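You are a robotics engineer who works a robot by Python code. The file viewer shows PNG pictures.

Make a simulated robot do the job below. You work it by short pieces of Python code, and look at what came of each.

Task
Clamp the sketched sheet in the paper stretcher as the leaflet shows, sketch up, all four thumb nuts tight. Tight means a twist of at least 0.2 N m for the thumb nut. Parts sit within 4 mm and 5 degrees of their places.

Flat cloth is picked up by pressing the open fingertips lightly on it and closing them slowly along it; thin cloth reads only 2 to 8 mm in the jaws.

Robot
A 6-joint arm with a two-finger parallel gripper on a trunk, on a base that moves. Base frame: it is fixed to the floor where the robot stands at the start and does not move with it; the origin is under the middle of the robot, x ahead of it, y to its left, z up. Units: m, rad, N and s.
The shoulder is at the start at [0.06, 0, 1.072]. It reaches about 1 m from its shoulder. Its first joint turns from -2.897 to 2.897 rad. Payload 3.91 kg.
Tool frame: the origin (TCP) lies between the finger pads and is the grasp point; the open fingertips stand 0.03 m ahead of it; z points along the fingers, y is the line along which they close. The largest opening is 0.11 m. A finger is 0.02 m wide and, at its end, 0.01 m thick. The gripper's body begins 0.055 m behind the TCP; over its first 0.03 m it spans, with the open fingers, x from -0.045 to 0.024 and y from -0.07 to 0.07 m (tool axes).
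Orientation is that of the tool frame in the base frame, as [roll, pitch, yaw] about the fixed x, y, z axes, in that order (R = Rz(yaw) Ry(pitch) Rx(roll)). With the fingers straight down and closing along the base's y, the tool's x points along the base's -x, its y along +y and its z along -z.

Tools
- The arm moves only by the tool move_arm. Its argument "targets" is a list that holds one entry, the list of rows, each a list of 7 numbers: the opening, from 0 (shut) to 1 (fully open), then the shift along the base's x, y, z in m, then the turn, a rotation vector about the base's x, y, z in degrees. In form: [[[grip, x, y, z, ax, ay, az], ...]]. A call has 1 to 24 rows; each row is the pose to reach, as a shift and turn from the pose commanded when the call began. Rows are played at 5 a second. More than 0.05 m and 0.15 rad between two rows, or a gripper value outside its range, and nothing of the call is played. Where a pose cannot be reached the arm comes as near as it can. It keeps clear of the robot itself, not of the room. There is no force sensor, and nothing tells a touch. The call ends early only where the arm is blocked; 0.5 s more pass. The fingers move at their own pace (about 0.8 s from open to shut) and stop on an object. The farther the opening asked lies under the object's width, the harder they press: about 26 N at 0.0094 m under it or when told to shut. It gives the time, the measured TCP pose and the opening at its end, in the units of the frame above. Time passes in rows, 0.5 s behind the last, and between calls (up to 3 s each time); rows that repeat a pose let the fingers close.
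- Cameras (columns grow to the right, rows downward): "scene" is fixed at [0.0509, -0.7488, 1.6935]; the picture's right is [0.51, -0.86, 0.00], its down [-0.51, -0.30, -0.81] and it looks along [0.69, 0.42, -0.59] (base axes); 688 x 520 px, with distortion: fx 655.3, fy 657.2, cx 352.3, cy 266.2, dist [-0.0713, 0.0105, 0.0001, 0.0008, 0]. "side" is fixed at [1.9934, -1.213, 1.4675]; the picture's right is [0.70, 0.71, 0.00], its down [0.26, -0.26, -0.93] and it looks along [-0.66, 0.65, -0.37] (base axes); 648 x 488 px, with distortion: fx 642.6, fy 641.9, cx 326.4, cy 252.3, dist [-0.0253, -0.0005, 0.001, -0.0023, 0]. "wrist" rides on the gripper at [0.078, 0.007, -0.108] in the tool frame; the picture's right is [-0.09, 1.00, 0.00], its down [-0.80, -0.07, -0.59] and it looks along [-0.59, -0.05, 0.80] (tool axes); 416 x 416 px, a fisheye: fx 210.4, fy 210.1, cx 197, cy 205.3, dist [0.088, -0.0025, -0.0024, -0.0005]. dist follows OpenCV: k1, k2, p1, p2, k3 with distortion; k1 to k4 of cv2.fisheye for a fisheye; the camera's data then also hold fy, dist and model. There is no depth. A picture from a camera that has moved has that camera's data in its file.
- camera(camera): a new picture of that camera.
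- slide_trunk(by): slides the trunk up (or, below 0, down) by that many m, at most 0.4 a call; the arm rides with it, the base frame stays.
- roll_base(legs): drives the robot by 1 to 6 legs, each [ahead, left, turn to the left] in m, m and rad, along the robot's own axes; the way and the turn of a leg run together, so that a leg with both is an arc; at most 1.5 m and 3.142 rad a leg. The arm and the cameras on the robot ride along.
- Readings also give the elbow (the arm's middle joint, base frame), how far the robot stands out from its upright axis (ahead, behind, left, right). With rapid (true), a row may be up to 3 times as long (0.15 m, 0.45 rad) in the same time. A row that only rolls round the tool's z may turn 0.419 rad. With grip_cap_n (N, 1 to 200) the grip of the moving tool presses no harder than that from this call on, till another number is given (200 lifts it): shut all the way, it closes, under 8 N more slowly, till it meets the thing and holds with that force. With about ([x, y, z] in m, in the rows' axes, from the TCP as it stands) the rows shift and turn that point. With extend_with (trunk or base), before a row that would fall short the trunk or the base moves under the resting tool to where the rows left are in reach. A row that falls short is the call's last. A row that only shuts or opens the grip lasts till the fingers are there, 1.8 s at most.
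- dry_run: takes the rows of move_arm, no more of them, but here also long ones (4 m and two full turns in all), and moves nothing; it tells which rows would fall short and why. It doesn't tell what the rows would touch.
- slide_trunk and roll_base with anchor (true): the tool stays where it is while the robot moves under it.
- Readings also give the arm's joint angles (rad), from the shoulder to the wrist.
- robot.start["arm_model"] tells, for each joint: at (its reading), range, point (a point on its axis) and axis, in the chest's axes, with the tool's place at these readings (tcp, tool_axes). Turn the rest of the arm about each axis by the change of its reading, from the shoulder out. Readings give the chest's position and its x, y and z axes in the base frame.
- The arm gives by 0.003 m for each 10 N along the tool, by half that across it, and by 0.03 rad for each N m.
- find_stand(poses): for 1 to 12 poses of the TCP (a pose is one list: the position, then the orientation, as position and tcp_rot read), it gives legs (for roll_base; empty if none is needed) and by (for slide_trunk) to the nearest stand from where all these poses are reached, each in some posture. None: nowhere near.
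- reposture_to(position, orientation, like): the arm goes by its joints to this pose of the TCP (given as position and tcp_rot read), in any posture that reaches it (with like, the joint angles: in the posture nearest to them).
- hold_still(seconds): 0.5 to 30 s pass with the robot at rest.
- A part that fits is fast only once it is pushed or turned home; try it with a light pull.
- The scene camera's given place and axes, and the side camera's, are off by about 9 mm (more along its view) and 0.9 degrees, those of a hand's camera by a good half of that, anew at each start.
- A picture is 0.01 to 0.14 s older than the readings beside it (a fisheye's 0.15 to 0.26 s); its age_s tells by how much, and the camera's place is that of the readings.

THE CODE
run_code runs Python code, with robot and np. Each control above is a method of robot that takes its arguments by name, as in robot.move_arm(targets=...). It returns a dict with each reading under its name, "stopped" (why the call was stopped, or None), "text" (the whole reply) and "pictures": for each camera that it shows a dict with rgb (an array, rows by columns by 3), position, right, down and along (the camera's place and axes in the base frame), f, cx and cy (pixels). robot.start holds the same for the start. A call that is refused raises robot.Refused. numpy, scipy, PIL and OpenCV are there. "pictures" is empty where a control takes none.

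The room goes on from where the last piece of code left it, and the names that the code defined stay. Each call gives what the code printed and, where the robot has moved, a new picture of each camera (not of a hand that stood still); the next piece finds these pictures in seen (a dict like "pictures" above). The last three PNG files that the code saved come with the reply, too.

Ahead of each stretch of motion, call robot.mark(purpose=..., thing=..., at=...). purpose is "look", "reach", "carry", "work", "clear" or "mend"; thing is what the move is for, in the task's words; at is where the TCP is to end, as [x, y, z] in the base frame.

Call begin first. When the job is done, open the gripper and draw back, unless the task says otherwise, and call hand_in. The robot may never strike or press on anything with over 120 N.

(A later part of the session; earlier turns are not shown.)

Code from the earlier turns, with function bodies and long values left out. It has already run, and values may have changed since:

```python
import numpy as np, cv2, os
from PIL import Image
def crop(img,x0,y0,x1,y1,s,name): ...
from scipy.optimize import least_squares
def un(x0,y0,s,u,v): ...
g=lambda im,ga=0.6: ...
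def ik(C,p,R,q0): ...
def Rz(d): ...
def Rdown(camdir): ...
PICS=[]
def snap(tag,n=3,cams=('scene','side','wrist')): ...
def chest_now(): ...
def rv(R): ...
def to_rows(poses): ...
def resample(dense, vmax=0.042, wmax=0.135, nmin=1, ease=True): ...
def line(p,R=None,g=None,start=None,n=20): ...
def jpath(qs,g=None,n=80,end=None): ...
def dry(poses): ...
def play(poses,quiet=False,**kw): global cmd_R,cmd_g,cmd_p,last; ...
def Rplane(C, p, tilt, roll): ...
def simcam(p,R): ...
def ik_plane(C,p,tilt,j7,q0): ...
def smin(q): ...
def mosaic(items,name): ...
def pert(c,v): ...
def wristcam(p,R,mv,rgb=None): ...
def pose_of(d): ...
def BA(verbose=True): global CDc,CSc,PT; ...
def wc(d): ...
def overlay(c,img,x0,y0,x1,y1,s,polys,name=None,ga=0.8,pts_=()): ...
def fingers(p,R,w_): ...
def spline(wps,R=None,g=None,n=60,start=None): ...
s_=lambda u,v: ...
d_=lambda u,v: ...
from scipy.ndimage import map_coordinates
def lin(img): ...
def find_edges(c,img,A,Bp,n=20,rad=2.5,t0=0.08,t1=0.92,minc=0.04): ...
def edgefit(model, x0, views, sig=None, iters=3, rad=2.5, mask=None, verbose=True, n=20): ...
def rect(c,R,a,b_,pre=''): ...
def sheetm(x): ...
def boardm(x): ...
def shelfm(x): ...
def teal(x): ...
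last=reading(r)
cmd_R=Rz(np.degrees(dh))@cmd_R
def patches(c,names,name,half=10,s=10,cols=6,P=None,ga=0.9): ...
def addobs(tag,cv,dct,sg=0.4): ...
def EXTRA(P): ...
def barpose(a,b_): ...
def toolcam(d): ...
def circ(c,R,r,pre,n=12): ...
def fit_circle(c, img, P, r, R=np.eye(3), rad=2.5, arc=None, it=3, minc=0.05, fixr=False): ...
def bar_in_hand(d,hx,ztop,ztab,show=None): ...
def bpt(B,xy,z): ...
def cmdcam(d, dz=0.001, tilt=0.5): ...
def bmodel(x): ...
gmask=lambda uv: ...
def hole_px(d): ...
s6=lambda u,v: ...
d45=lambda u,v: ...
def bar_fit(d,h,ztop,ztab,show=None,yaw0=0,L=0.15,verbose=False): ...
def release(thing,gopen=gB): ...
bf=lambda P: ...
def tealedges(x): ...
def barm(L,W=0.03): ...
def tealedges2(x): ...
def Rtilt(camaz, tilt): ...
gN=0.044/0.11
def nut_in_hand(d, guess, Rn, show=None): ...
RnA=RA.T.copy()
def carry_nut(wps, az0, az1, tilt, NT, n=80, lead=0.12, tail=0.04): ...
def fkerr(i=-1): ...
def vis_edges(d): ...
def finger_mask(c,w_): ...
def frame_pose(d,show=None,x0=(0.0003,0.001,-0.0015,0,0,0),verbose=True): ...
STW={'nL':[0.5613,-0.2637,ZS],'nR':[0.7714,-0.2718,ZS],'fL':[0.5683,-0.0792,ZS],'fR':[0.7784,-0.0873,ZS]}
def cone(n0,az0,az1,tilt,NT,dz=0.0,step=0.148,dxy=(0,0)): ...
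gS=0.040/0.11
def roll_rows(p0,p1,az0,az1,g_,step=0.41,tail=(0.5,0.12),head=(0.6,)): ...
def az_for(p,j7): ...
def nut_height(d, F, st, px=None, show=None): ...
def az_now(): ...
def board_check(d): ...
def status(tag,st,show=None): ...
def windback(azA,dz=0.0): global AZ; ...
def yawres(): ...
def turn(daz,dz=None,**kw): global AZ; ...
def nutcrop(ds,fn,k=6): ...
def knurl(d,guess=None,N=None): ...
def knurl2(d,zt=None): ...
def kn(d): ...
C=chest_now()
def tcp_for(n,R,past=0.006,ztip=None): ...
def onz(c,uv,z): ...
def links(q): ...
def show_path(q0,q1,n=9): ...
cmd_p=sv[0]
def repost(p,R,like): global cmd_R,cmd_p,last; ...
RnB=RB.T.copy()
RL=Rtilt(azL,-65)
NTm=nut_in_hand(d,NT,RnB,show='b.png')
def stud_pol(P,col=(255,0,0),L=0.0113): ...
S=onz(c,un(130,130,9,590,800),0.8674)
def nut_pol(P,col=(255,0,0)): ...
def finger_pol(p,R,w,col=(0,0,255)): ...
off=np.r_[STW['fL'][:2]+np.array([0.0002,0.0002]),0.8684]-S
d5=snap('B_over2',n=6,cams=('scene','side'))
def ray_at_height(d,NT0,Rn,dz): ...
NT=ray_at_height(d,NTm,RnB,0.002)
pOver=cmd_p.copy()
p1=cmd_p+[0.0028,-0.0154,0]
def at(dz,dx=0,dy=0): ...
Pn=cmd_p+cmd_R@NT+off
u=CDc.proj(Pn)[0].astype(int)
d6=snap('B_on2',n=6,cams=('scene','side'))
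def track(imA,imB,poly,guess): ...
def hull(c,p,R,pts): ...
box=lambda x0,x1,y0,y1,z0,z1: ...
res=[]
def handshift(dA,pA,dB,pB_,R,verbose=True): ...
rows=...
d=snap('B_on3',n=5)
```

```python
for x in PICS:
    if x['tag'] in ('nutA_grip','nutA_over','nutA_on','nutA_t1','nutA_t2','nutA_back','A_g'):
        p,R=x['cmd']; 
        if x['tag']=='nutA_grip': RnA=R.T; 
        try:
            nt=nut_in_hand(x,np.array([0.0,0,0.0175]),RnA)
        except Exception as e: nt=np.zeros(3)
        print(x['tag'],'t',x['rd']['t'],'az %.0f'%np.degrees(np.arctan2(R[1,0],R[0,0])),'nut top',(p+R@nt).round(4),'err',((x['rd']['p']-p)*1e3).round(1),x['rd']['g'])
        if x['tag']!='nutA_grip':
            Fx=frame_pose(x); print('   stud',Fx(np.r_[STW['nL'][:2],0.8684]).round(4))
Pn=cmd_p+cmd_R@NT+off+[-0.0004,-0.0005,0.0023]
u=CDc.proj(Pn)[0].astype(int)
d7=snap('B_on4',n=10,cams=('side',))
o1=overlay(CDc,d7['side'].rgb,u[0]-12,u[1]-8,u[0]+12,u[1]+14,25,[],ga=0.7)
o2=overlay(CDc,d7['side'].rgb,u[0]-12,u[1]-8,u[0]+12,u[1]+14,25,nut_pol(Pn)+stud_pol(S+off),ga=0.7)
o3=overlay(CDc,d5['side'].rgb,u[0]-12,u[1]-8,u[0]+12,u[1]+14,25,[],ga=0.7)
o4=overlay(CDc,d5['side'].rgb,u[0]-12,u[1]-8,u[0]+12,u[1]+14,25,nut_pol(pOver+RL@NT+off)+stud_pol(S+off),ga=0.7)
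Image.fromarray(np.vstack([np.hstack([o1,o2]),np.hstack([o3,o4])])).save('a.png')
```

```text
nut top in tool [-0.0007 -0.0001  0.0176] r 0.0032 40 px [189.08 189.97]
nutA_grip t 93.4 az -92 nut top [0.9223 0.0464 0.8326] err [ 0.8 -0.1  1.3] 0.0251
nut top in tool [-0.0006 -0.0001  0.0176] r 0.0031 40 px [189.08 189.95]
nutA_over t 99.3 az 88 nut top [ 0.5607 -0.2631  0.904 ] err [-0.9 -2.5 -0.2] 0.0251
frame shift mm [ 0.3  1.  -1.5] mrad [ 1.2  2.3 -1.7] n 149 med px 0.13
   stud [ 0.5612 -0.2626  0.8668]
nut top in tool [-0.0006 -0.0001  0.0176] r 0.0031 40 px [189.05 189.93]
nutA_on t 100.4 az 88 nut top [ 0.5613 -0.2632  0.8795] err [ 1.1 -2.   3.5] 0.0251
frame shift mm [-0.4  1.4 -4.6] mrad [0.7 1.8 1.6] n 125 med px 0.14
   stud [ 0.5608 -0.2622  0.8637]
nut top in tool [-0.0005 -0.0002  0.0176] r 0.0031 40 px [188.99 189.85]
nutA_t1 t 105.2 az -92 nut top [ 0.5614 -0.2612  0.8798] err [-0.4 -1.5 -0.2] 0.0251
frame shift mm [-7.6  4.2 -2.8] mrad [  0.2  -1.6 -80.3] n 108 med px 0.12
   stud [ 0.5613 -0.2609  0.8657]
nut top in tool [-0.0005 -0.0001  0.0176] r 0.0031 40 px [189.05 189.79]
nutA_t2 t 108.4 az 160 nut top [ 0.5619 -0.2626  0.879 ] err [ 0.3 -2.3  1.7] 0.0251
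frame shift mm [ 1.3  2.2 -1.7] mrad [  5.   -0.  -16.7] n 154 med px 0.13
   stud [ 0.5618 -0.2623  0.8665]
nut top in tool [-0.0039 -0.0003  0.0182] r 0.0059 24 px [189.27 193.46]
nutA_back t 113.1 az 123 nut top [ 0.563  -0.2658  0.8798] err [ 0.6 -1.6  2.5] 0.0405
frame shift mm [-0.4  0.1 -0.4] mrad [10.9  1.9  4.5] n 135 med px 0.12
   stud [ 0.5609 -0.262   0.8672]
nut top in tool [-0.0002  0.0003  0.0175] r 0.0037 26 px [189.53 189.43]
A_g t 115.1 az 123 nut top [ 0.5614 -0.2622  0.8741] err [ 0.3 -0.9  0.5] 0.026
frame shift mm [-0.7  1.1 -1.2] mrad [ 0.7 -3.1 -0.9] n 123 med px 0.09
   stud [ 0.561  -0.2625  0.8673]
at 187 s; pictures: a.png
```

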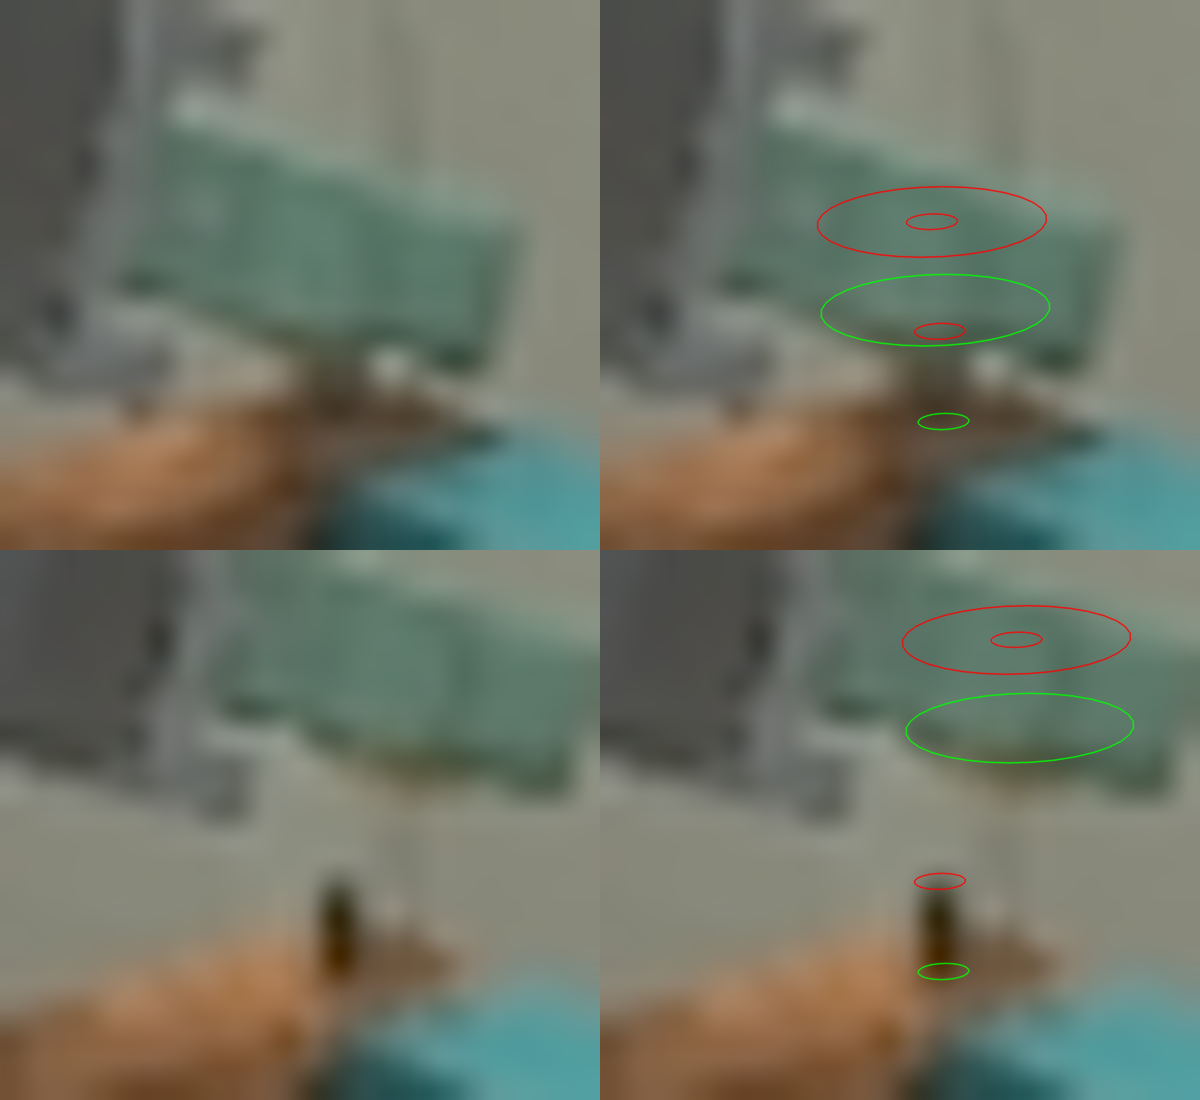

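```python
rows=[at(-0.0138,0.0004,0.0008),at(-0.0138,0.0005,0.0015),at(-0.0138,0.0005,0.0021),at(-0.0138,0.0005,0.0024)]
play(rows)
d=snap('B_on5',n=5); nut_in_hand(d,NTm,RnB); F=frame_pose(d); hs=handshift(d5,pOver,d,cmd_p,RL); print('actual',((cmd_p-p1)*1e3+hs).round(2))
```

```text
t 187.9 cmd [ 0.5718 -0.0962  0.8869] err mm [ 0.5 -4.5  1.4] rot mrad [-5. -0.  1.] g 0.0246 q [-0.812  1.014  0.     1.614  0.988 -0.782  2.672] trunk [-0.487, 0.053] None ["joints allow a turn about the tool's z of: [0.349, -5.585]"]
nut top in tool [ 0.0012 -0.0002  0.0244] r 0.0032 40 px [188.85 182.74]
frame shift mm [ 1.9  4.1 -2.3] mrad [-0.2 -0.2 -0.3] n 69 med px 0.14
hand off its command, mm: fingers [-0.89 -2.41  1.17] body [-0.2  -2.21  1.73]
actual [ -0.05   0.09 -12.35]
at 188 s; pictures: scene, wrist, side
```

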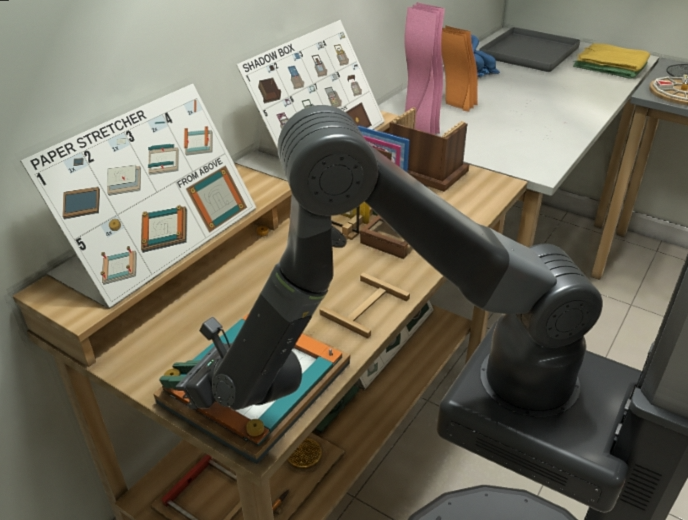

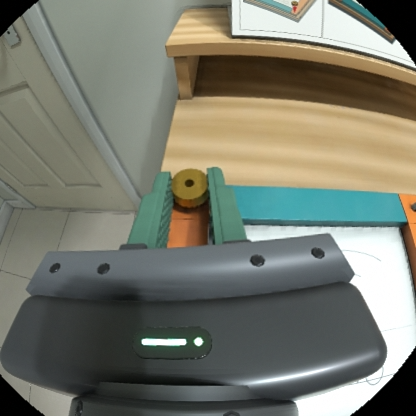

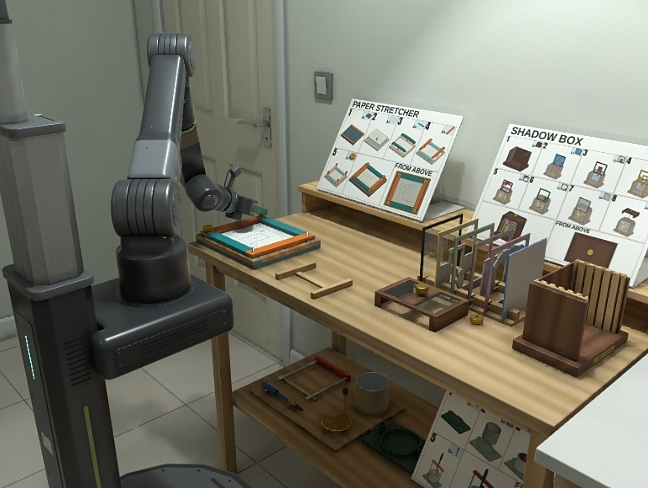

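```python
n1=p1+RL@NT+np.array([-0.0001,-0.0001,0])
def atR(az,dz): R=Rtilt(az,-65); return (n1+[0,0,dz]-R@NT,R,0.0)
rows=[atR(94,-0.0142),atR(90,-0.0148),atR(85,-0.0152),atR(81,-0.0155),atR(79.3,-0.0157),atR(79,-0.0157)]
play(rows)
d=snap('B_tw',n=5); nut_in_hand(d,NTm,RnB); F=frame_pose(d); print('stud',F(np.r_[STW['fL'][:2],0.8684]),'nut',cmd_p+cmd_R@NT)
Pn=cmd_p+cmd_R@NT+off
overlay(CSc,d['scene'].rgb,152,356,192,391,26,nut_pol(Pn)+finger_pol(cmd_p+off,cmd_R,0.026),'b.png',ga=0.7)
u=CDc.proj(Pn)[0].astype(int)
overlay(CDc,d['side'].rgb,u[0]-22,u[1]-14,u[0]+14,u[1]+18,28,nut_pol(Pn)+finger_pol(cmd_p+off,cmd_R,0.026)+stud_pol(S+off),'c.png',ga=0.7)
```

```text
t 189.5 cmd [ 0.5653 -0.0984  0.885 ] err mm [ 0.9 -1.6  0.4] rot mrad [-7.  0. -2.] g 0.0246 q [-0.841  1.042  0.     1.464  1.407 -0.897  2.438] trunk [-0.487, 0.053] None ["joints allow a turn about the tool's z of: [0.524, -5.411]"]
nut top in tool [ 0.0012 -0.0002  0.0245] r 0.0032 40 px [188.77 182.71]
frame shift mm [ 1.   1.8 -0.5] mrad [-0.8 -1.2 -0.4] n 87 med px 0.07
stud [ 0.56948216 -0.07748211  0.8678427 ] nut [ 0.56928914 -0.07752729  0.8777    ]
at 190 s; pictures: scene, wrist, side, b.png, c.png
```

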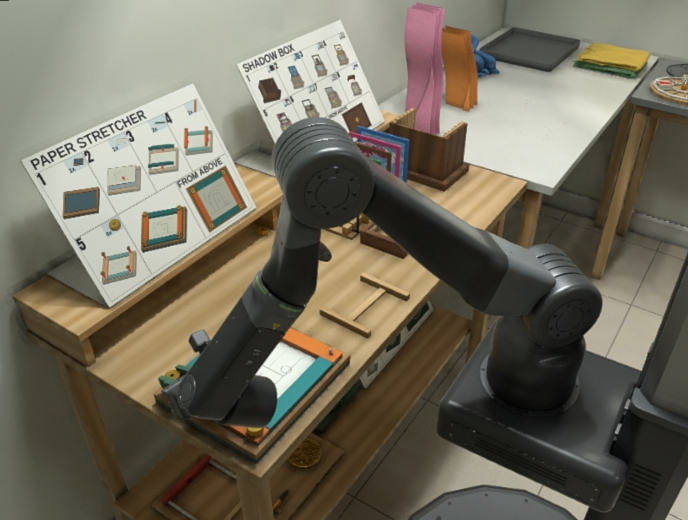

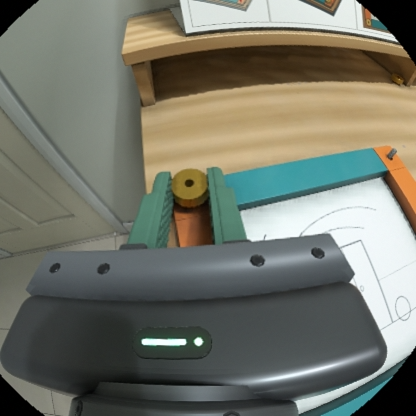

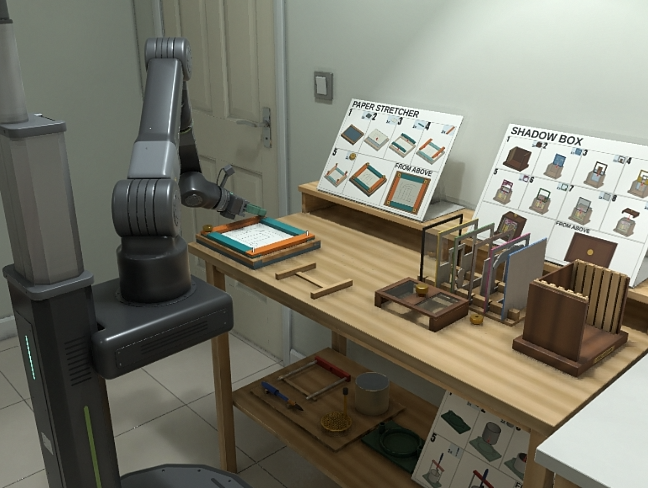

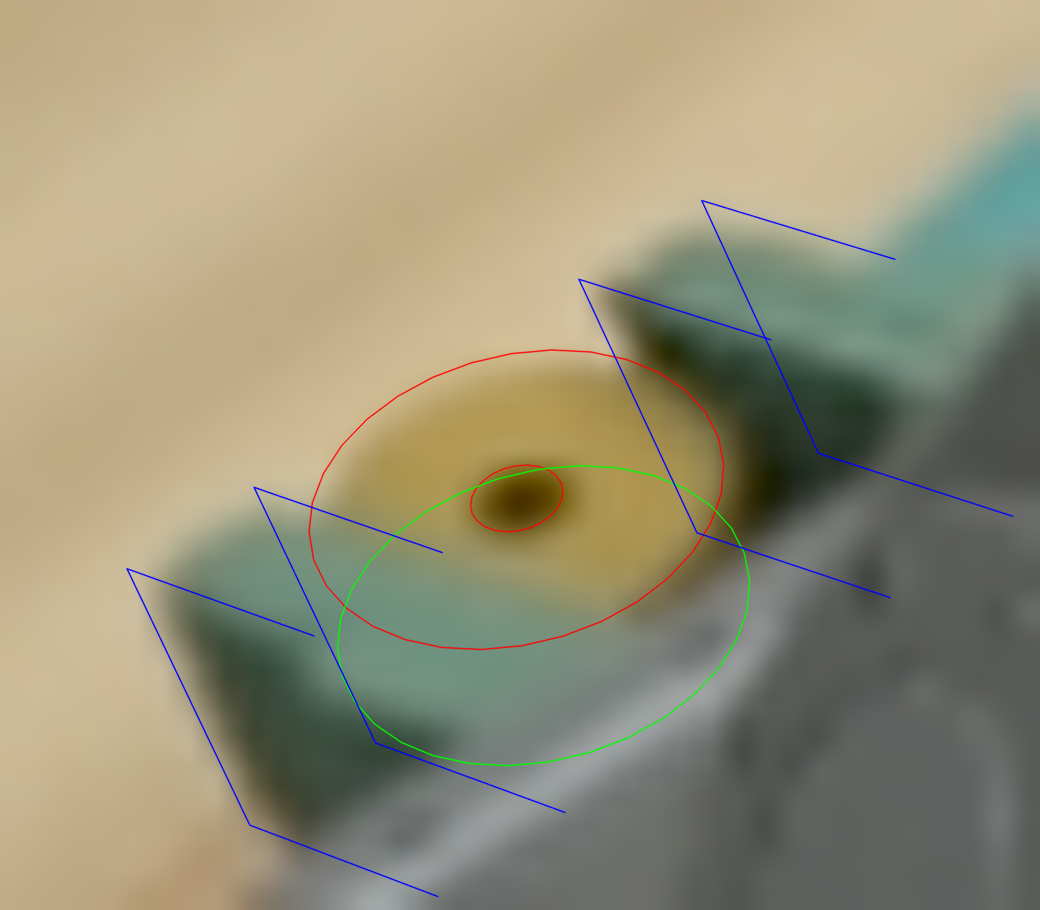

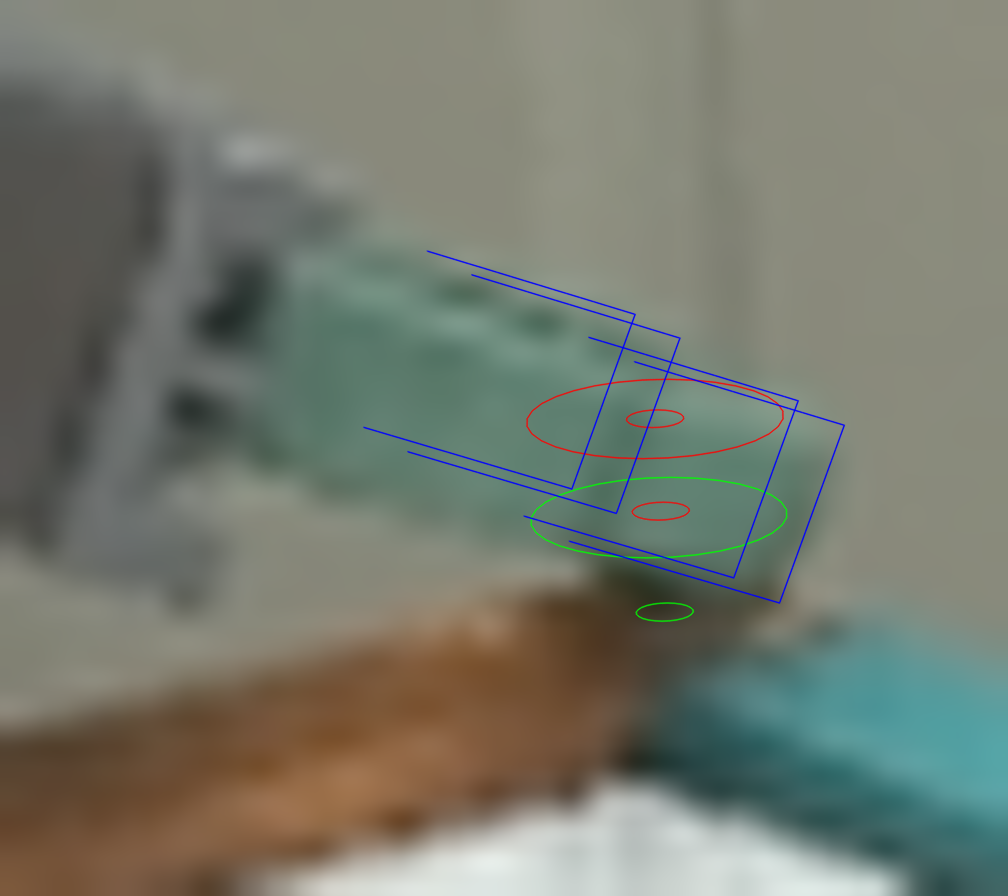

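```python
GP=np.array(box(-0.01,0.01,-0.034,0.034,0.0,0.03)+box(-0.024,0.024,-0.07,0.07,-0.11,-0.055)+box(-0.045,0,-0.02,0.02,-0.16,-0.08)+box(0.06,0.095,-0.012,0.03,-0.125,-0.09))
def lowest(q):
    T,P,fe=links(q); W=GP@T[:3,:3].T+T[:3,3]; i=W[:,2].argmin(); return W[i],W[8:,2].min(),min(P[5][2],fe[2])-0.04,T
def show_path(q0,q1,n=11):
    for t in np.linspace(0,1,n):
        q=q0+(q1-q0)*t; w_,zb,zw,T=lowest(q); W=GP@T[:3,:3].T+T[:3,3]
        print('%.2f'%t,'tip',(T[:3,3]+0.03*T[:3,2]).round(3),'dir',T[:3,2].round(2),'lowest',w_.round(3),'body z %.3f wrist z %.3f'%(zb,zw),'max y %.3f'%W[:,1].max(),'smin %.3f'%smin(q))
SC={'fL':np.array([0.5693,-0.0775])}
pV=np.r_[SC['fL'],0.8915]
azA=az_for(pV,-2.93); azB=az_for(pV,2.93); print(azA,azB)
pH=pV+[0,0,0.040]; qH,e=ik(C,pH,Rdown(azA),[-0.5,1,0,1.2,0,0.9,-2.9]); print(qH.round(3),e)
pU=cmd_p+[0,-0.004,0.036]; qU,e=ik(C,pU,cmd_R,last['q']); print(qU.round(3))
show_path(qU,qH)
```

```text
113.17847423284823 -222.5747937138142
[-0.634  0.945  0.     1.165  0.002  1.03  -2.928] 2.3698540390559544e-07
[-0.841  0.963  0.     1.489  1.442 -0.89   2.375]
0.00 tip [ 0.57  -0.076  0.907] dir [ 0.17  0.89 -0.42] lowest [ 0.536 -0.074  0.898] body z 0.912 wrist z 0.966 max y -0.066 smin -0.107
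0.10 tip [ 0.527 -0.055  0.905] dir [-0.03  0.89 -0.46] lowest [ 0.502 -0.067  0.882] body z 0.895 wrist z 0.973 max y -0.042 smin -0.083
0.20 tip [ 0.488 -0.043  0.903] dir [-0.21  0.84 -0.5 ] lowest [ 0.483 -0.062  0.874] body z 0.883 wrist z 0.981 max y -0.024 smin -0.059
0.30 tip [ 0.457 -0.041  0.901] dir [-0.36  0.75 -0.55] lowest [ 0.474 -0.054  0.872] body z 0.889 wrist z 0.991 max y -0.020 smin -0.035
0.40 tip [ 0.437 -0.045  0.897] dir [-0.46  0.64 -0.62] lowest [ 0.456 -0.058  0.87 ] body z 0.892 wrist z 1.002 max y -0.033 smin -0.010
0.50 tip [ 0.429 -0.054  0.892] dir [-0.51  0.51 -0.69] lowest [ 0.459 -0.048  0.874] body z 0.910 wrist z 1.014 max y -0.033 smin 0.016
0.60 tip [ 0.435 -0.063  0.886] dir [-0.5   0.38 -0.78] lowest [ 0.422 -0.096  0.878] body z 0.918 wrist z 1.028 max y -0.028 smin 0.045
0.70 tip [ 0.453 -0.072  0.882] dir [-0.44  0.26 -0.86] lowest [ 0.463 -0.103  0.867] body z 0.924 wrist z 1.043 max y -0.023 smin 0.076
0.80 tip [ 0.483 -0.077  0.881] dir [-0.33  0.15 -0.93] lowest [ 0.511 -0.094  0.868] body z 0.933 wrist z 1.060 max y -0.021 smin 0.108
0.90 tip [ 0.522 -0.08   0.886] dir [-0.18  0.07 -0.98] lowest [ 0.553 -0.096  0.88 ] body z 0.956 wrist z 1.077 max y 0.008 smin 0.134
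1.00 tip [ 0.569 -0.078  0.9  ] dir [ 0. -0. -1.] lowest [ 0.534 -0.083  0.9  ] body z 0.985 wrist z 1.095 max y 0.021 smin 0.135
at 190 s; pictures: none, as the robot has not moved
```

```python
pH=pV+[0,0,0.05]; qH,e=ik(C,pH,Rdown(azA),[-0.5,1,0,1.2,0,0.9,-2.9])
RU=Rtilt(96,-52)@Rz(-8); pU=np.array([0.585,-0.098,0.955]); qU,e=ik(C,pU,RU,last['q']); print(qU.round(3),e,smin(qU))
show_path(qU,qH)
rows=[(cmd_p.copy(),cmd_R,gN),(cmd_p+[0,-0.001,0.010],cmd_R,gN),(cmd_p+[0.001,-0.002,0.028],Rtilt(81,-63),gN)]
rows+=resample(line(pU,RU,gN,start=rows[-1]),ease=False)
q=last['q']
for p,R,_ in rows:
    q,e=ik(C,p,R,q); print((p+0.03*R[:,2]).round(3),q.round(2),'%.3f'%smin(q),lowest(q)[0].round(3))
```

```text
[-0.678  0.766  0.     1.588  1.483 -0.431  1.896] 2.8440037407293623e-10 -0.05111806988129611
0.00 tip [ 0.582 -0.075  0.935] dir [-0.08  0.78 -0.62] lowest [ 0.551 -0.088  0.923] body z 0.961 wrist z 1.040 max y -0.063 smin -0.051
0.10 tip [ 0.545 -0.063  0.937] dir [-0.24  0.75 -0.61] lowest [ 0.53  -0.086  0.915] body z 0.941 wrist z 1.041 max y -0.040 smin -0.032
0.20 tip [ 0.514 -0.059  0.937] dir [-0.37  0.69 -0.63] lowest [ 0.519 -0.081  0.91 ] body z 0.933 wrist z 1.044 max y -0.033 smin -0.013
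0.30 tip [ 0.489 -0.061  0.934] dir [-0.47  0.6  -0.65] lowest [ 0.498 -0.083  0.908] body z 0.935 wrist z 1.048 max y -0.038 smin 0.007
0.40 tip [ 0.474 -0.067  0.929] dir [-0.52  0.49 -0.7 ] lowest [ 0.499 -0.075  0.904] body z 0.937 wrist z 1.053 max y -0.057 smin 0.027
0.50 tip [ 0.468 -0.074  0.921] dir [-0.53  0.38 -0.76] lowest [ 0.498 -0.063  0.906] body z 0.952 wrist z 1.059 max y -0.048 smin 0.050
0.60 tip [ 0.472 -0.081  0.913] dir [-0.5   0.27 -0.82] lowest [ 0.466 -0.115  0.906] body z 0.957 wrist z 1.067 max y -0.032 smin 0.074
0.70 tip [ 0.486 -0.086  0.906] dir [-0.43  0.17 -0.89] lowest [ 0.5   -0.116  0.894] body z 0.955 wrist z 1.075 max y -0.028 smin 0.099
0.80 tip [ 0.508 -0.087  0.902] dir [-0.31  0.09 -0.95] lowest [ 0.538 -0.102  0.891] body z 0.959 wrist z 1.084 max y -0.020 smin 0.124
0.90 tip [ 0.536 -0.085  0.903] dir [-0.17  0.03 -0.99] lowest [ 0.568 -0.1    0.897] body z 0.975 wrist z 1.094 max y 0.007 smin 0.139
1.00 tip [ 0.569 -0.078  0.91 ] dir [ 0. -0. -1.] lowest [ 0.534 -0.083  0.91 ] body z 0.995 wrist z 1.105 max y 0.021 smin 0.135
[ 0.57  -0.072  0.872] [-0.84  1.05  0.    1.46  1.4  -0.9   2.45] -0.108 [ 0.536 -0.07   0.862]
[ 0.57  -0.073  0.882] [-0.84  1.02  0.    1.47  1.41 -0.9   2.43] -0.107 [ 0.536 -0.071  0.872]
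[ 0.57  -0.074  0.899] [-0.83  0.96  0.    1.5   1.42 -0.84  2.37] -0.100 [ 0.536 -0.074  0.889]
[ 0.574 -0.074  0.912] [-0.79  0.9   0.    1.54  1.4  -0.71  2.26] -0.084 [ 0.54  -0.078  0.9  ]
[ 0.578 -0.074  0.924] [-0.74  0.83  0.    1.57  1.41 -0.58  2.12] -0.068 [ 0.545 -0.083  0.912]
[ 0.583 -0.074  0.937] [-0.68  0.77  0.    1.59  1.48 -0.43  1.9 ] -0.051 [ 0.551 -0.088  0.923]
at 190 s; pictures: none, as the robot has not moved
```

```python
RU=Rtilt(110,-58)@Rz(-16); pU=np.array([0.585,-0.098,0.952]); qU,e=ik(C,pU,RU,last['q']); print(qU.round(3),e,smin(qU))
show_path(qU,qH,6)
rows=[(cmd_p.copy(),cmd_R,gN),(cmd_p+[0,-0.001,0.010],cmd_R,gN),(cmd_p+[0.001,-0.002,0.028],Rtilt(83,-64),gN)]
rows+=resample(line(pU,RU,gN,start=rows[-1]),ease=False)
q=last['q']; ok=True
for p,R,_ in rows:
    q,e=ik(C,p,R,q); print((p+0.03*R[:,2]).round(3),q.round(2),'%.3f'%smin(q),lowest(q)[0].round(3))
zmin=min(lowest(qU+(qH-qU)*t)[0][2] for t in np.linspace(0,1,30)); print('zmin',zmin)
if zmin>0.89:
    robot.mark(purpose='clear',thing='thumb nut on the far left stud',at=pU.tolist())
    play(rows)
    robot.mark(purpose='reach',thing='thumb nut on the far left stud',at=pV.tolist())
    repost(pH,Rdown(azA),qH); AZ=azA
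    d,h,P=status('B_hover','fL',show='a.png')
```

```text
[-0.709  0.8    0.     1.727  0.687 -0.468  2.42 ] 7.531739964453411e-15 -0.05399674753069498
0.00 tip [ 0.576 -0.075  0.935] dir [-0.29  0.8  -0.53] lowest [ 0.551 -0.095  0.918] body z 0.944 wrist z 1.019 max y -0.055 smin -0.054
0.20 tip [ 0.532 -0.073  0.913] dir [-0.4   0.63 -0.67] lowest [ 0.546 -0.092  0.887] body z 0.915 wrist z 1.029 max y -0.046 smin -0.017
0.40 tip [ 0.51  -0.077  0.898] dir [-0.42  0.45 -0.79] lowest [ 0.54  -0.082  0.879] body z 0.925 wrist z 1.043 max y -0.065 smin 0.026
0.60 tip [ 0.511 -0.081  0.89 ] dir [-0.35  0.27 -0.9 ] lowest [ 0.507 -0.115  0.882] body z 0.947 wrist z 1.061 max y -0.033 smin 0.074
0.80 tip [ 0.533 -0.082  0.893] dir [-0.2   0.12 -0.97] lowest [ 0.564 -0.097  0.885] body z 0.958 wrist z 1.082 max y -0.018 smin 0.122
1.00 tip [ 0.569 -0.078  0.91 ] dir [ 0. -0. -1.] lowest [ 0.534 -0.083  0.91 ] body z 0.995 wrist z 1.105 max y 0.021 smin 0.135
[ 0.57  -0.072  0.872] [-0.84  1.05  0.    1.46  1.4  -0.9   2.45] -0.108 [ 0.536 -0.07   0.862]
[ 0.57  -0.073  0.882] [-0.84  1.02  0.    1.47  1.41 -0.9   2.43] -0.107 [ 0.536 -0.071  0.872]
[ 0.57  -0.074  0.9  ] [-0.83  0.97  0.    1.52  1.36 -0.83  2.42] -0.099 [ 0.535 -0.075  0.889]
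[ 0.571 -0.073  0.907] [-0.81  0.93  0.    1.57  1.25 -0.76  2.4 ] -0.089 [ 0.537 -0.078  0.895]
[ 0.572 -0.073  0.915] [-0.79  0.9   0.    1.62  1.13 -0.69  2.39] -0.079 [ 0.54  -0.082  0.901]
[ 0.573 -0.073  0.922] [-0.77  0.86  0.    1.66  1.   -0.62  2.38] -0.070 [ 0.543 -0.086  0.907]
[ 0.575 -0.073  0.929] [-0.74  0.83  0.    1.69  0.85 -0.54  2.39] -0.061 [ 0.547 -0.091  0.912]
[ 0.576 -0.074  0.936] [-0.71  0.8   0.    1.73  0.69 -0.47  2.42] -0.054 [ 0.551 -0.095  0.918]
zmin 0.8787855573616021
at 190 s; pictures: none, as the robot has not moved
```

```python
pH=pV+[0,0,0.054]; qH,e=ik(C,pH,Rdown(azA),[-0.5,1,0,1.2,0,0.9,-2.9])
RU=Rtilt(101,-53)@Rz(-10); pU=np.array([0.585,-0.098,0.960]); qU,e=ik(C,pU,RU,last['q']); print(qU.round(3),e,smin(qU))
rows=[(cmd_p.copy(),cmd_R,gN),(cmd_p+[0,-0.001,0.010],cmd_R,gN),(cmd_p+[0.001,-0.002,0.028],Rtilt(83,-63),gN)]
rows+=resample(line(pU,RU,gN,start=rows[-1]),ease=False)
zmin=min(lowest(qU+(qH-qU)*t)[0][2] for t in np.linspace(0,1,30)); print('zmin',zmin,len(rows))
if zmin>0.89:
    robot.mark(purpose='clear',thing='thumb nut on the far left stud',at=pU.tolist())
    play(rows)
    robot.mark(purpose='reach',thing='thumb nut on the far left stud',at=pV.tolist())
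    repost(pH,Rdown(azA),qH); AZ=azA
    d=snap('B_hover'); crop(g(d['wrist'].rgb,0.8),130,90,250,210,9,'a.png'); board_check(d)
```

```text
[-0.676  0.752  0.     1.617  1.32  -0.381  1.963] 2.9657431011638017e-09 -0.043296520671223256
zmin 0.8939060864501747 7
t 191.8 cmd [ 0.585 -0.098  0.96 ] err mm [ 0.1 -2.4  1.8] rot mrad [-2. -3. -2.] g 0.0437 q [-0.675  0.744  0.     1.618  1.351 -0.38   1.929] trunk [-0.487, 0.053] None ["joints allow a turn about the tool's z of: [1.047, -4.887]"]
t 197.6 cmd [ 0.5693 -0.0775  0.9455] err mm [ 1.4 -0.4  1. ] rot mrad [-3. -1. -0.] g 0.0437 q [-0.635  0.923  0.     1.159  0.002  1.059 -2.925] [-0.487, 0.053] None
board [ 0.6708 -0.1752] -2.0
at 198 s; pictures: scene, wrist, side, a.png
```

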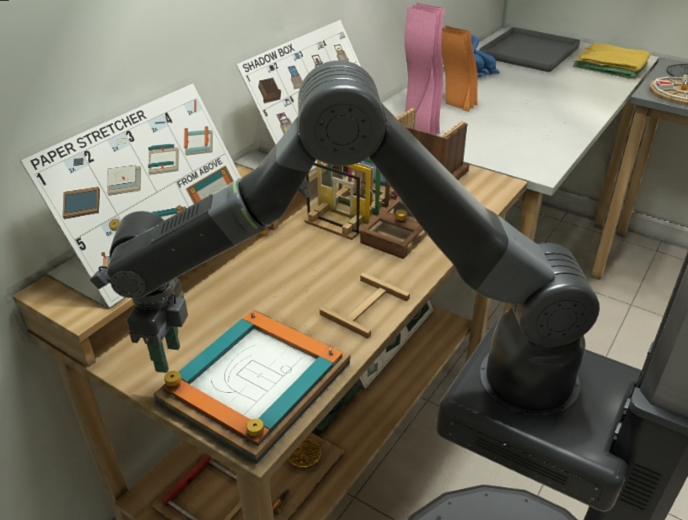

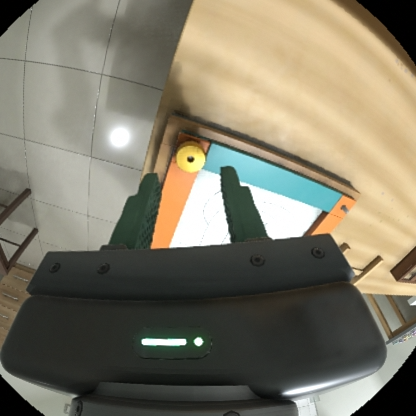

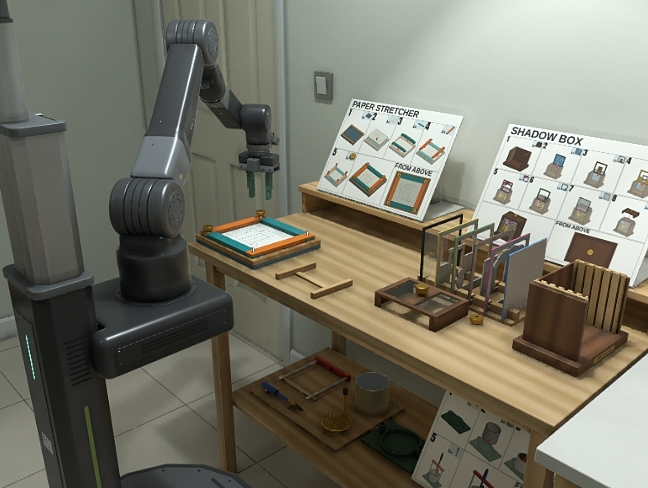

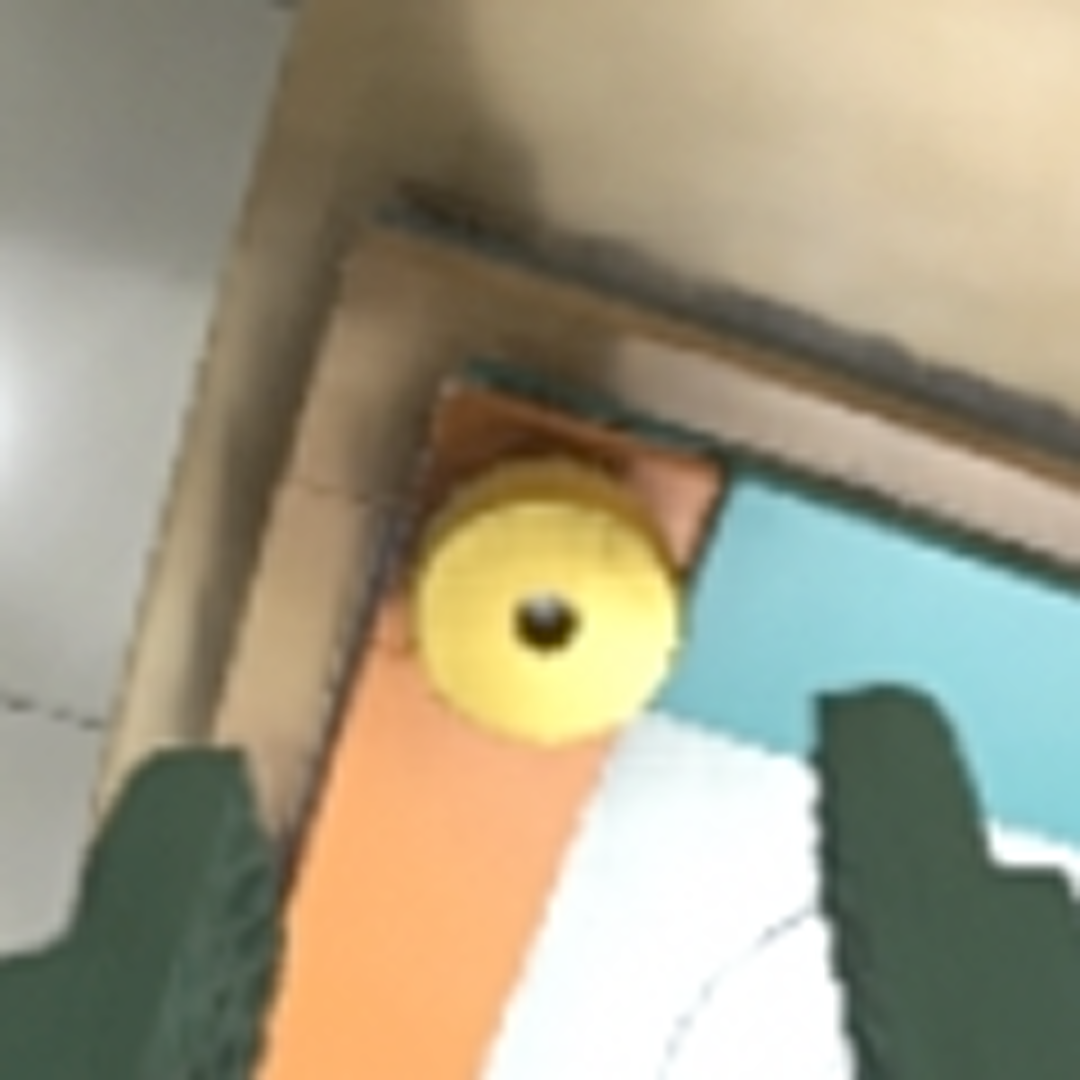

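```python
c=cmdcam(d,dz=0.0,tilt=0.5)
F=frame_pose(d); print(F(np.r_[STW['fL'][:2],0.8684]))
P0=onz(c,un(130,90,9,546,622),0.8745)
h=fit_circle(c,c.rgb,P0,0.0133,rad=2.0,minc=0.04,arc=lambda a:True); print(h)
for z in (0.8735,0.8745,0.8755,0.877): print(z,onz(c,c.proj(h[0])[0],z).round(4),onz(c,un(130,90,9,546,622),z).round(4))
d8=snap('B_hover2',n=6,cams=('scene','side'))
def scene_height(d,st,z0=0.875,r=0.0133,show=None):
    # height of a nut's top on its stud, by the hole's dark spot in the scene picture
    P=np.r_[st[:2],z0]; u=CSc.proj(P)[0]; im=d['scene'].rgb.astype(np.float32)[...,:2].sum(2)
    x0,y0=int(round(u[0]))-3,int(round(u[1]))-3; w=cv2.GaussianBlur(im,(0,0),0.8)[y0:y0+7,x0:x0+7]; j=np.unravel_index(w.argmin(),w.shape); cx,cy=x0+j[1],y0+j[0]
    W=im[cy-2:cy+3,cx-2:cx+3]; W=np.maximum(np.percentile(W,75)-W,0); yy,xx=np.mgrid[-2:3,-2:3]; px=np.array([cx+(W*xx).sum()/W.sum(),cy+(W*yy).sum()/W.sum()])
    D=CSc.ray(px)[0]; s_=np.linalg.lstsq(np.c_[[0,0,1.],-D],CSc.pos-np.r_[st[:2],0.8571],rcond=None)[0]; X=CSc.pos+D*s_[1]
    print('scene: top above bar %.1f mm, off axis %.1f'%(s_[0]*1e3,np.linalg.norm(X[:2]-st[:2])*1e3),px.round(2)); return s_[0]
scene_height(d8,STW['fL']+np.array([0.0003,0,0])[:len(STW['fL'])]); scene_height(d8,STW['nL']+np.array([0.0003,-0.0005,0])[:len(STW['nL'])],0.873)
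a=[]
for k,z in (('fL',0.8771),('nL',0.8731)):
    P=np.r_[STW[k][:2]+np.array([0.0003,0.0 if k=='fL' else -0.0005]),z]; u=CSc.proj(P)[0].astype(int); v=CDc.proj(P)[0].astype(int)
    a.append(np.hstack([overlay(CSc,d8['scene'].rgb,u[0]-14,u[1]-10,u[0]+14,u[1]+18,20,nut_pol(P),ga=0.8),overlay(CDc,d8['side'].rgb,v[0]-10,v[1]-7,v[0]+10,v[1]+13,28,nut_pol(P),ga=0.8)]))
Image.fromarray(np.vstack(a)).save('a.png')
```

```text
frame shift mm [ 0.   0.  -0.8] mrad [ 0.7 -1.  16.2] n 99 med px 0.15
[ 0.56971799 -0.07873064  0.86751748]
(array([ 0.56969478, -0.07845277,  0.8745    ]), np.float64(0.012952230576068884), 40, np.float64(0.1317575862697755))
0.8735 [ 0.5698 -0.0789  0.8735] [ 0.5697 -0.0787  0.8735]
0.8745 [ 0.5697 -0.0785  0.8745] [ 0.5696 -0.0783  0.8745]
0.8755 [ 0.5696 -0.078   0.8755] [ 0.5695 -0.0779  0.8755]
0.877 [ 0.5694 -0.0774  0.877 ] [ 0.5693 -0.0772  0.877 ]
scene: top above bar 19.1 mm, off axis 0.2 [171.6  375.64]
scene: top above bar 16.8 mm, off axis 0.1 [254.37 424.34]
at 198 s; pictures: a.png
```

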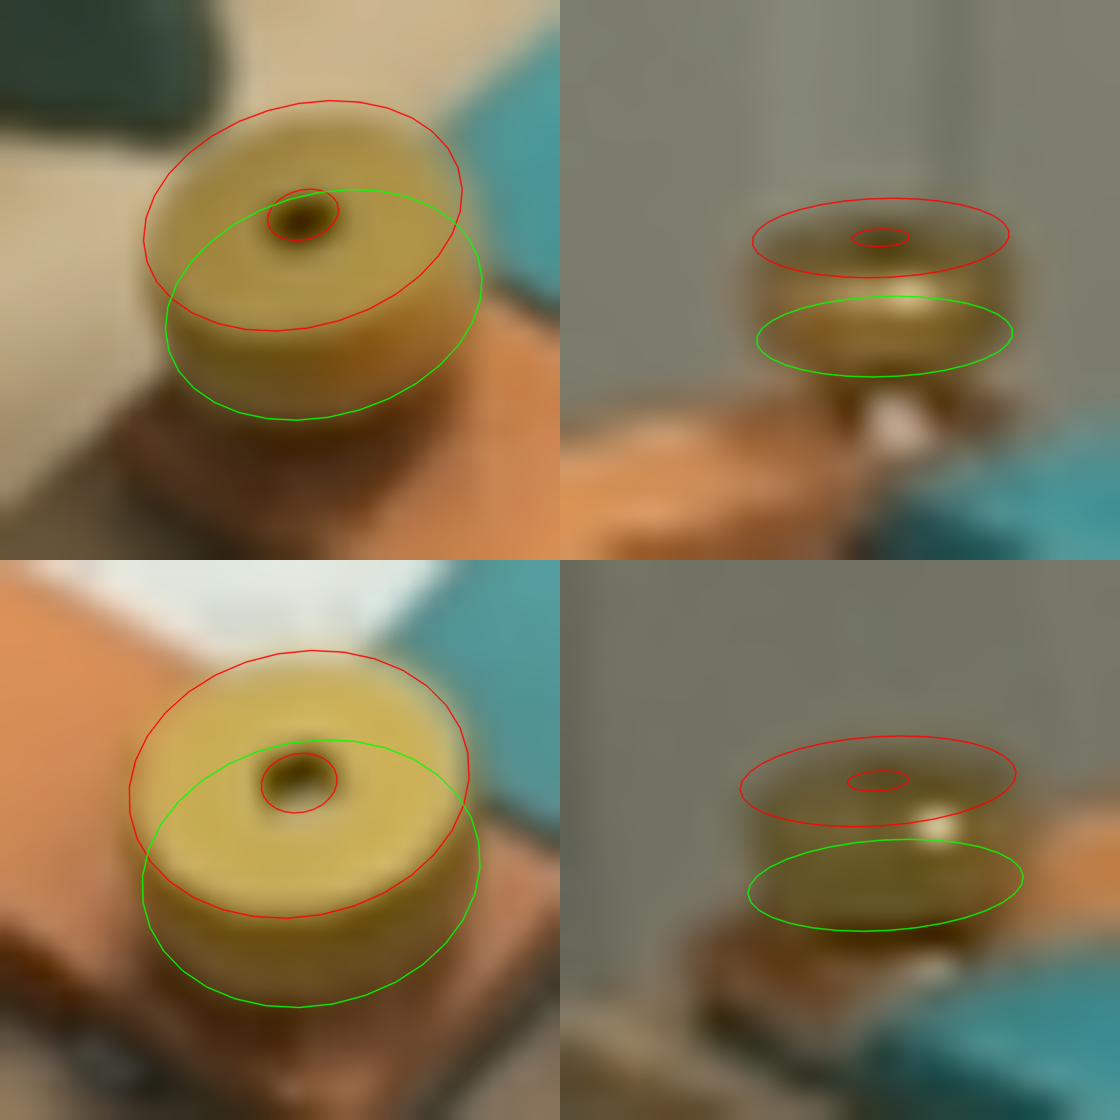

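```python
def stroke(daz=None,close=True,**kw):
    global AZ
    daz=azB-AZ if daz is None else daz
    rows=([(cmd_p.copy(),cmd_R,0.0)] if close else [])+roll_rows(cmd_p,cmd_p+[0,0,-0.001*abs(daz)/360],AZ,AZ+daz,0.0,tail=(0.5,0.1))
    play(rows,**kw); AZ+=daz
def look(tag,st):
    d=snap(tag)
    try:
        F=frame_pose(d,verbose=False); nut_height(d,F,STW[st]); kn(d)
    except Exception as e: print(e)
    b=board_check(d); print('yaw err %.1f'%(rv(last['R']@cmd_R.T)[2]*1e3),'g',last['g']); return d
def knurl2z(d): return d['cmd'][0][2]-0.8727
pV=np.array([0.5695,-0.0778,0.8928])
robot.mark(purpose='reach',thing='thumb nut on the far left stud',at=pV.tolist())
rows=resample(line(pV,cmd_R,gS),vmax=0.025)
play(rows+[(pV,cmd_R,0.0)],grip_cap_n=15)
_k=knurl
def knurl(d,guess=None,N=None): return _k(d,0.0172 if guess is None else guess)
d=look('B_g','fL')
robot.mark(purpose='work',thing='thumb nut on the far left stud',at=(pV-[0,0,0.0042]).tolist())
stroke(close=False)
d=look('B_s1','fL')
```

```text
t 200.9 cmd [ 0.5695 -0.0778  0.8928] err mm [-0.2 -2.5  2.4] rot mrad [-3. -2. -4.] g 0.0247 q [-0.635  1.     0.     1.178  0.002  0.965 -2.92 ] trunk [-0.487, 0.053] None ["joints allow a turn about the tool's z of: [5.934, 0.0]"]
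nut top above bar 18.7 mm, off axis 0.0 mm, px [189.06 188.8 ] top [ 0.5697 -0.0787  0.8733]
knurl amp 0.157 tooth at -1.8 hole px [189.04 188.73] contrast 0.37
board [ 0.6709 -0.1752] -2.03
yaw err -4.3 g 0.0247
t 204.7 cmd [ 0.5695 -0.0778  0.8919] err mm [ 0.3 -1.6  2.1] rot mrad [ 0.  1. -1.] g 0.0247 q [-0.635  1.002  0.     1.182  0.     0.958  2.934] trunk [-0.487, 0.053] None ["joints allow a turn about the tool's z of: [0.0, -5.934]"]
nut top above bar 17.1 mm, off axis 1.4 mm, px [189.02 188.78] top [ 0.5696 -0.0781  0.8732]
knurl amp 0.120 tooth at -2.5 hole px [189.02 188.77] contrast 0.34
board [ 0.6709 -0.1752] -2.04
yaw err -0.5 g 0.0247
at 205 s; pictures: scene, wrist, side
```

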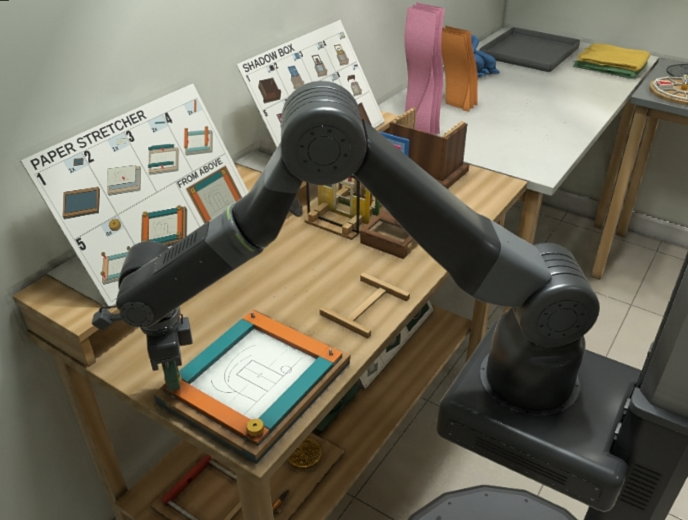

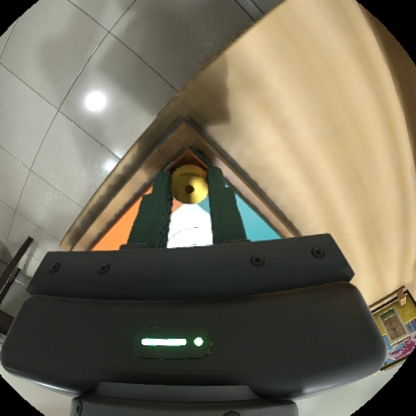

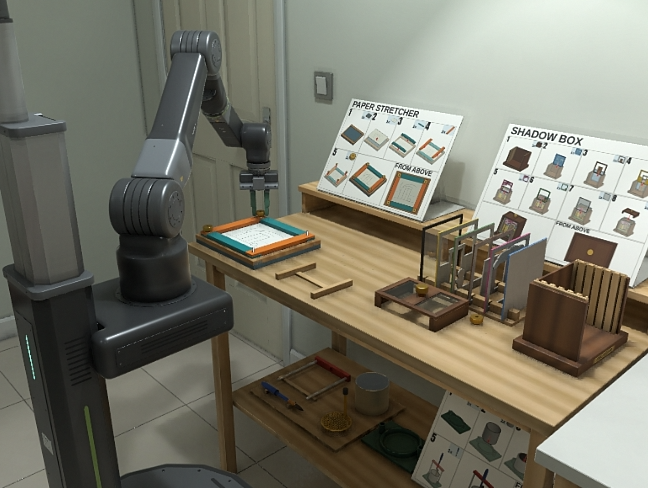

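```python
def run_strokes(n,st,tag):
    for i in range(n):
        windback(azA); do=snap('%s_o%d'%(tag,i)); 
        F=frame_pose(do,verbose=False); nut_height(do,F,STW[st]); pho=kn(do)
        stroke(); d=snap('%s_s%d'%(tag,i)); ph=kn(d); b=board_check(d); px=knurl2(d)[5]; pxo=knurl2(do)[5]
        ye=rv(last['R']@cmd_R.T)[2]*1e3; dph=(ph-pho+7.5)%15-7.5
        print('   stroke',i,'dphase %.1f'%dph,'dpx',(px-pxo).round(2),'yaw err %.1f'%ye,'g',last['g'])
        if abs(px[1]-pxo[1])>1.2 or ye>5 or abs(np.degrees(b[2])+2.03)>0.4 or last['g']>0.0253: print('stop'); break
    return d
d=run_strokes(3,'fL','B')
```

```text
t 209.1 cmd [ 0.5695 -0.0778  0.8919] err mm [ 0.8 -0.8  2.5] rot mrad [ 0. -4. -3.] g 0.0397 q [-0.635  1.002  0.     1.178 -0.003  0.963 -2.92 ] trunk [-0.487, 0.053] None ["joints allow a turn about the tool's z of: [5.934, 0.0]"]
nut top above bar 18.2 mm, off axis 0.2 mm, px [187.67 189.93] top [ 0.5689 -0.0793  0.8732]
knurl amp 0.168 tooth at 1.5 hole px [187.66 189.89] contrast 0.32
t 214.3 cmd [ 0.5695 -0.0778  0.8909] err mm [ 0.9 -2.6  0.8] rot mrad [ 2. -0. -7.] g 0.0255 q [-0.637  1.002  0.     1.185 -0.002  0.951  2.941] trunk [-0.487, 0.053] None ["joints allow a turn about the tool's z of: [0.0, -5.934]"]
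knurl amp 0.143 tooth at 2.8 hole px [189.13 189.67] contrast 0.36
board [ 0.671  -0.1751] -2.11
   stroke 0 dphase 1.2 dpx [ 1.48 -0.21] yaw err -6.5 g 0.0255
stop
at 214 s; pictures: scene, wrist, side
```

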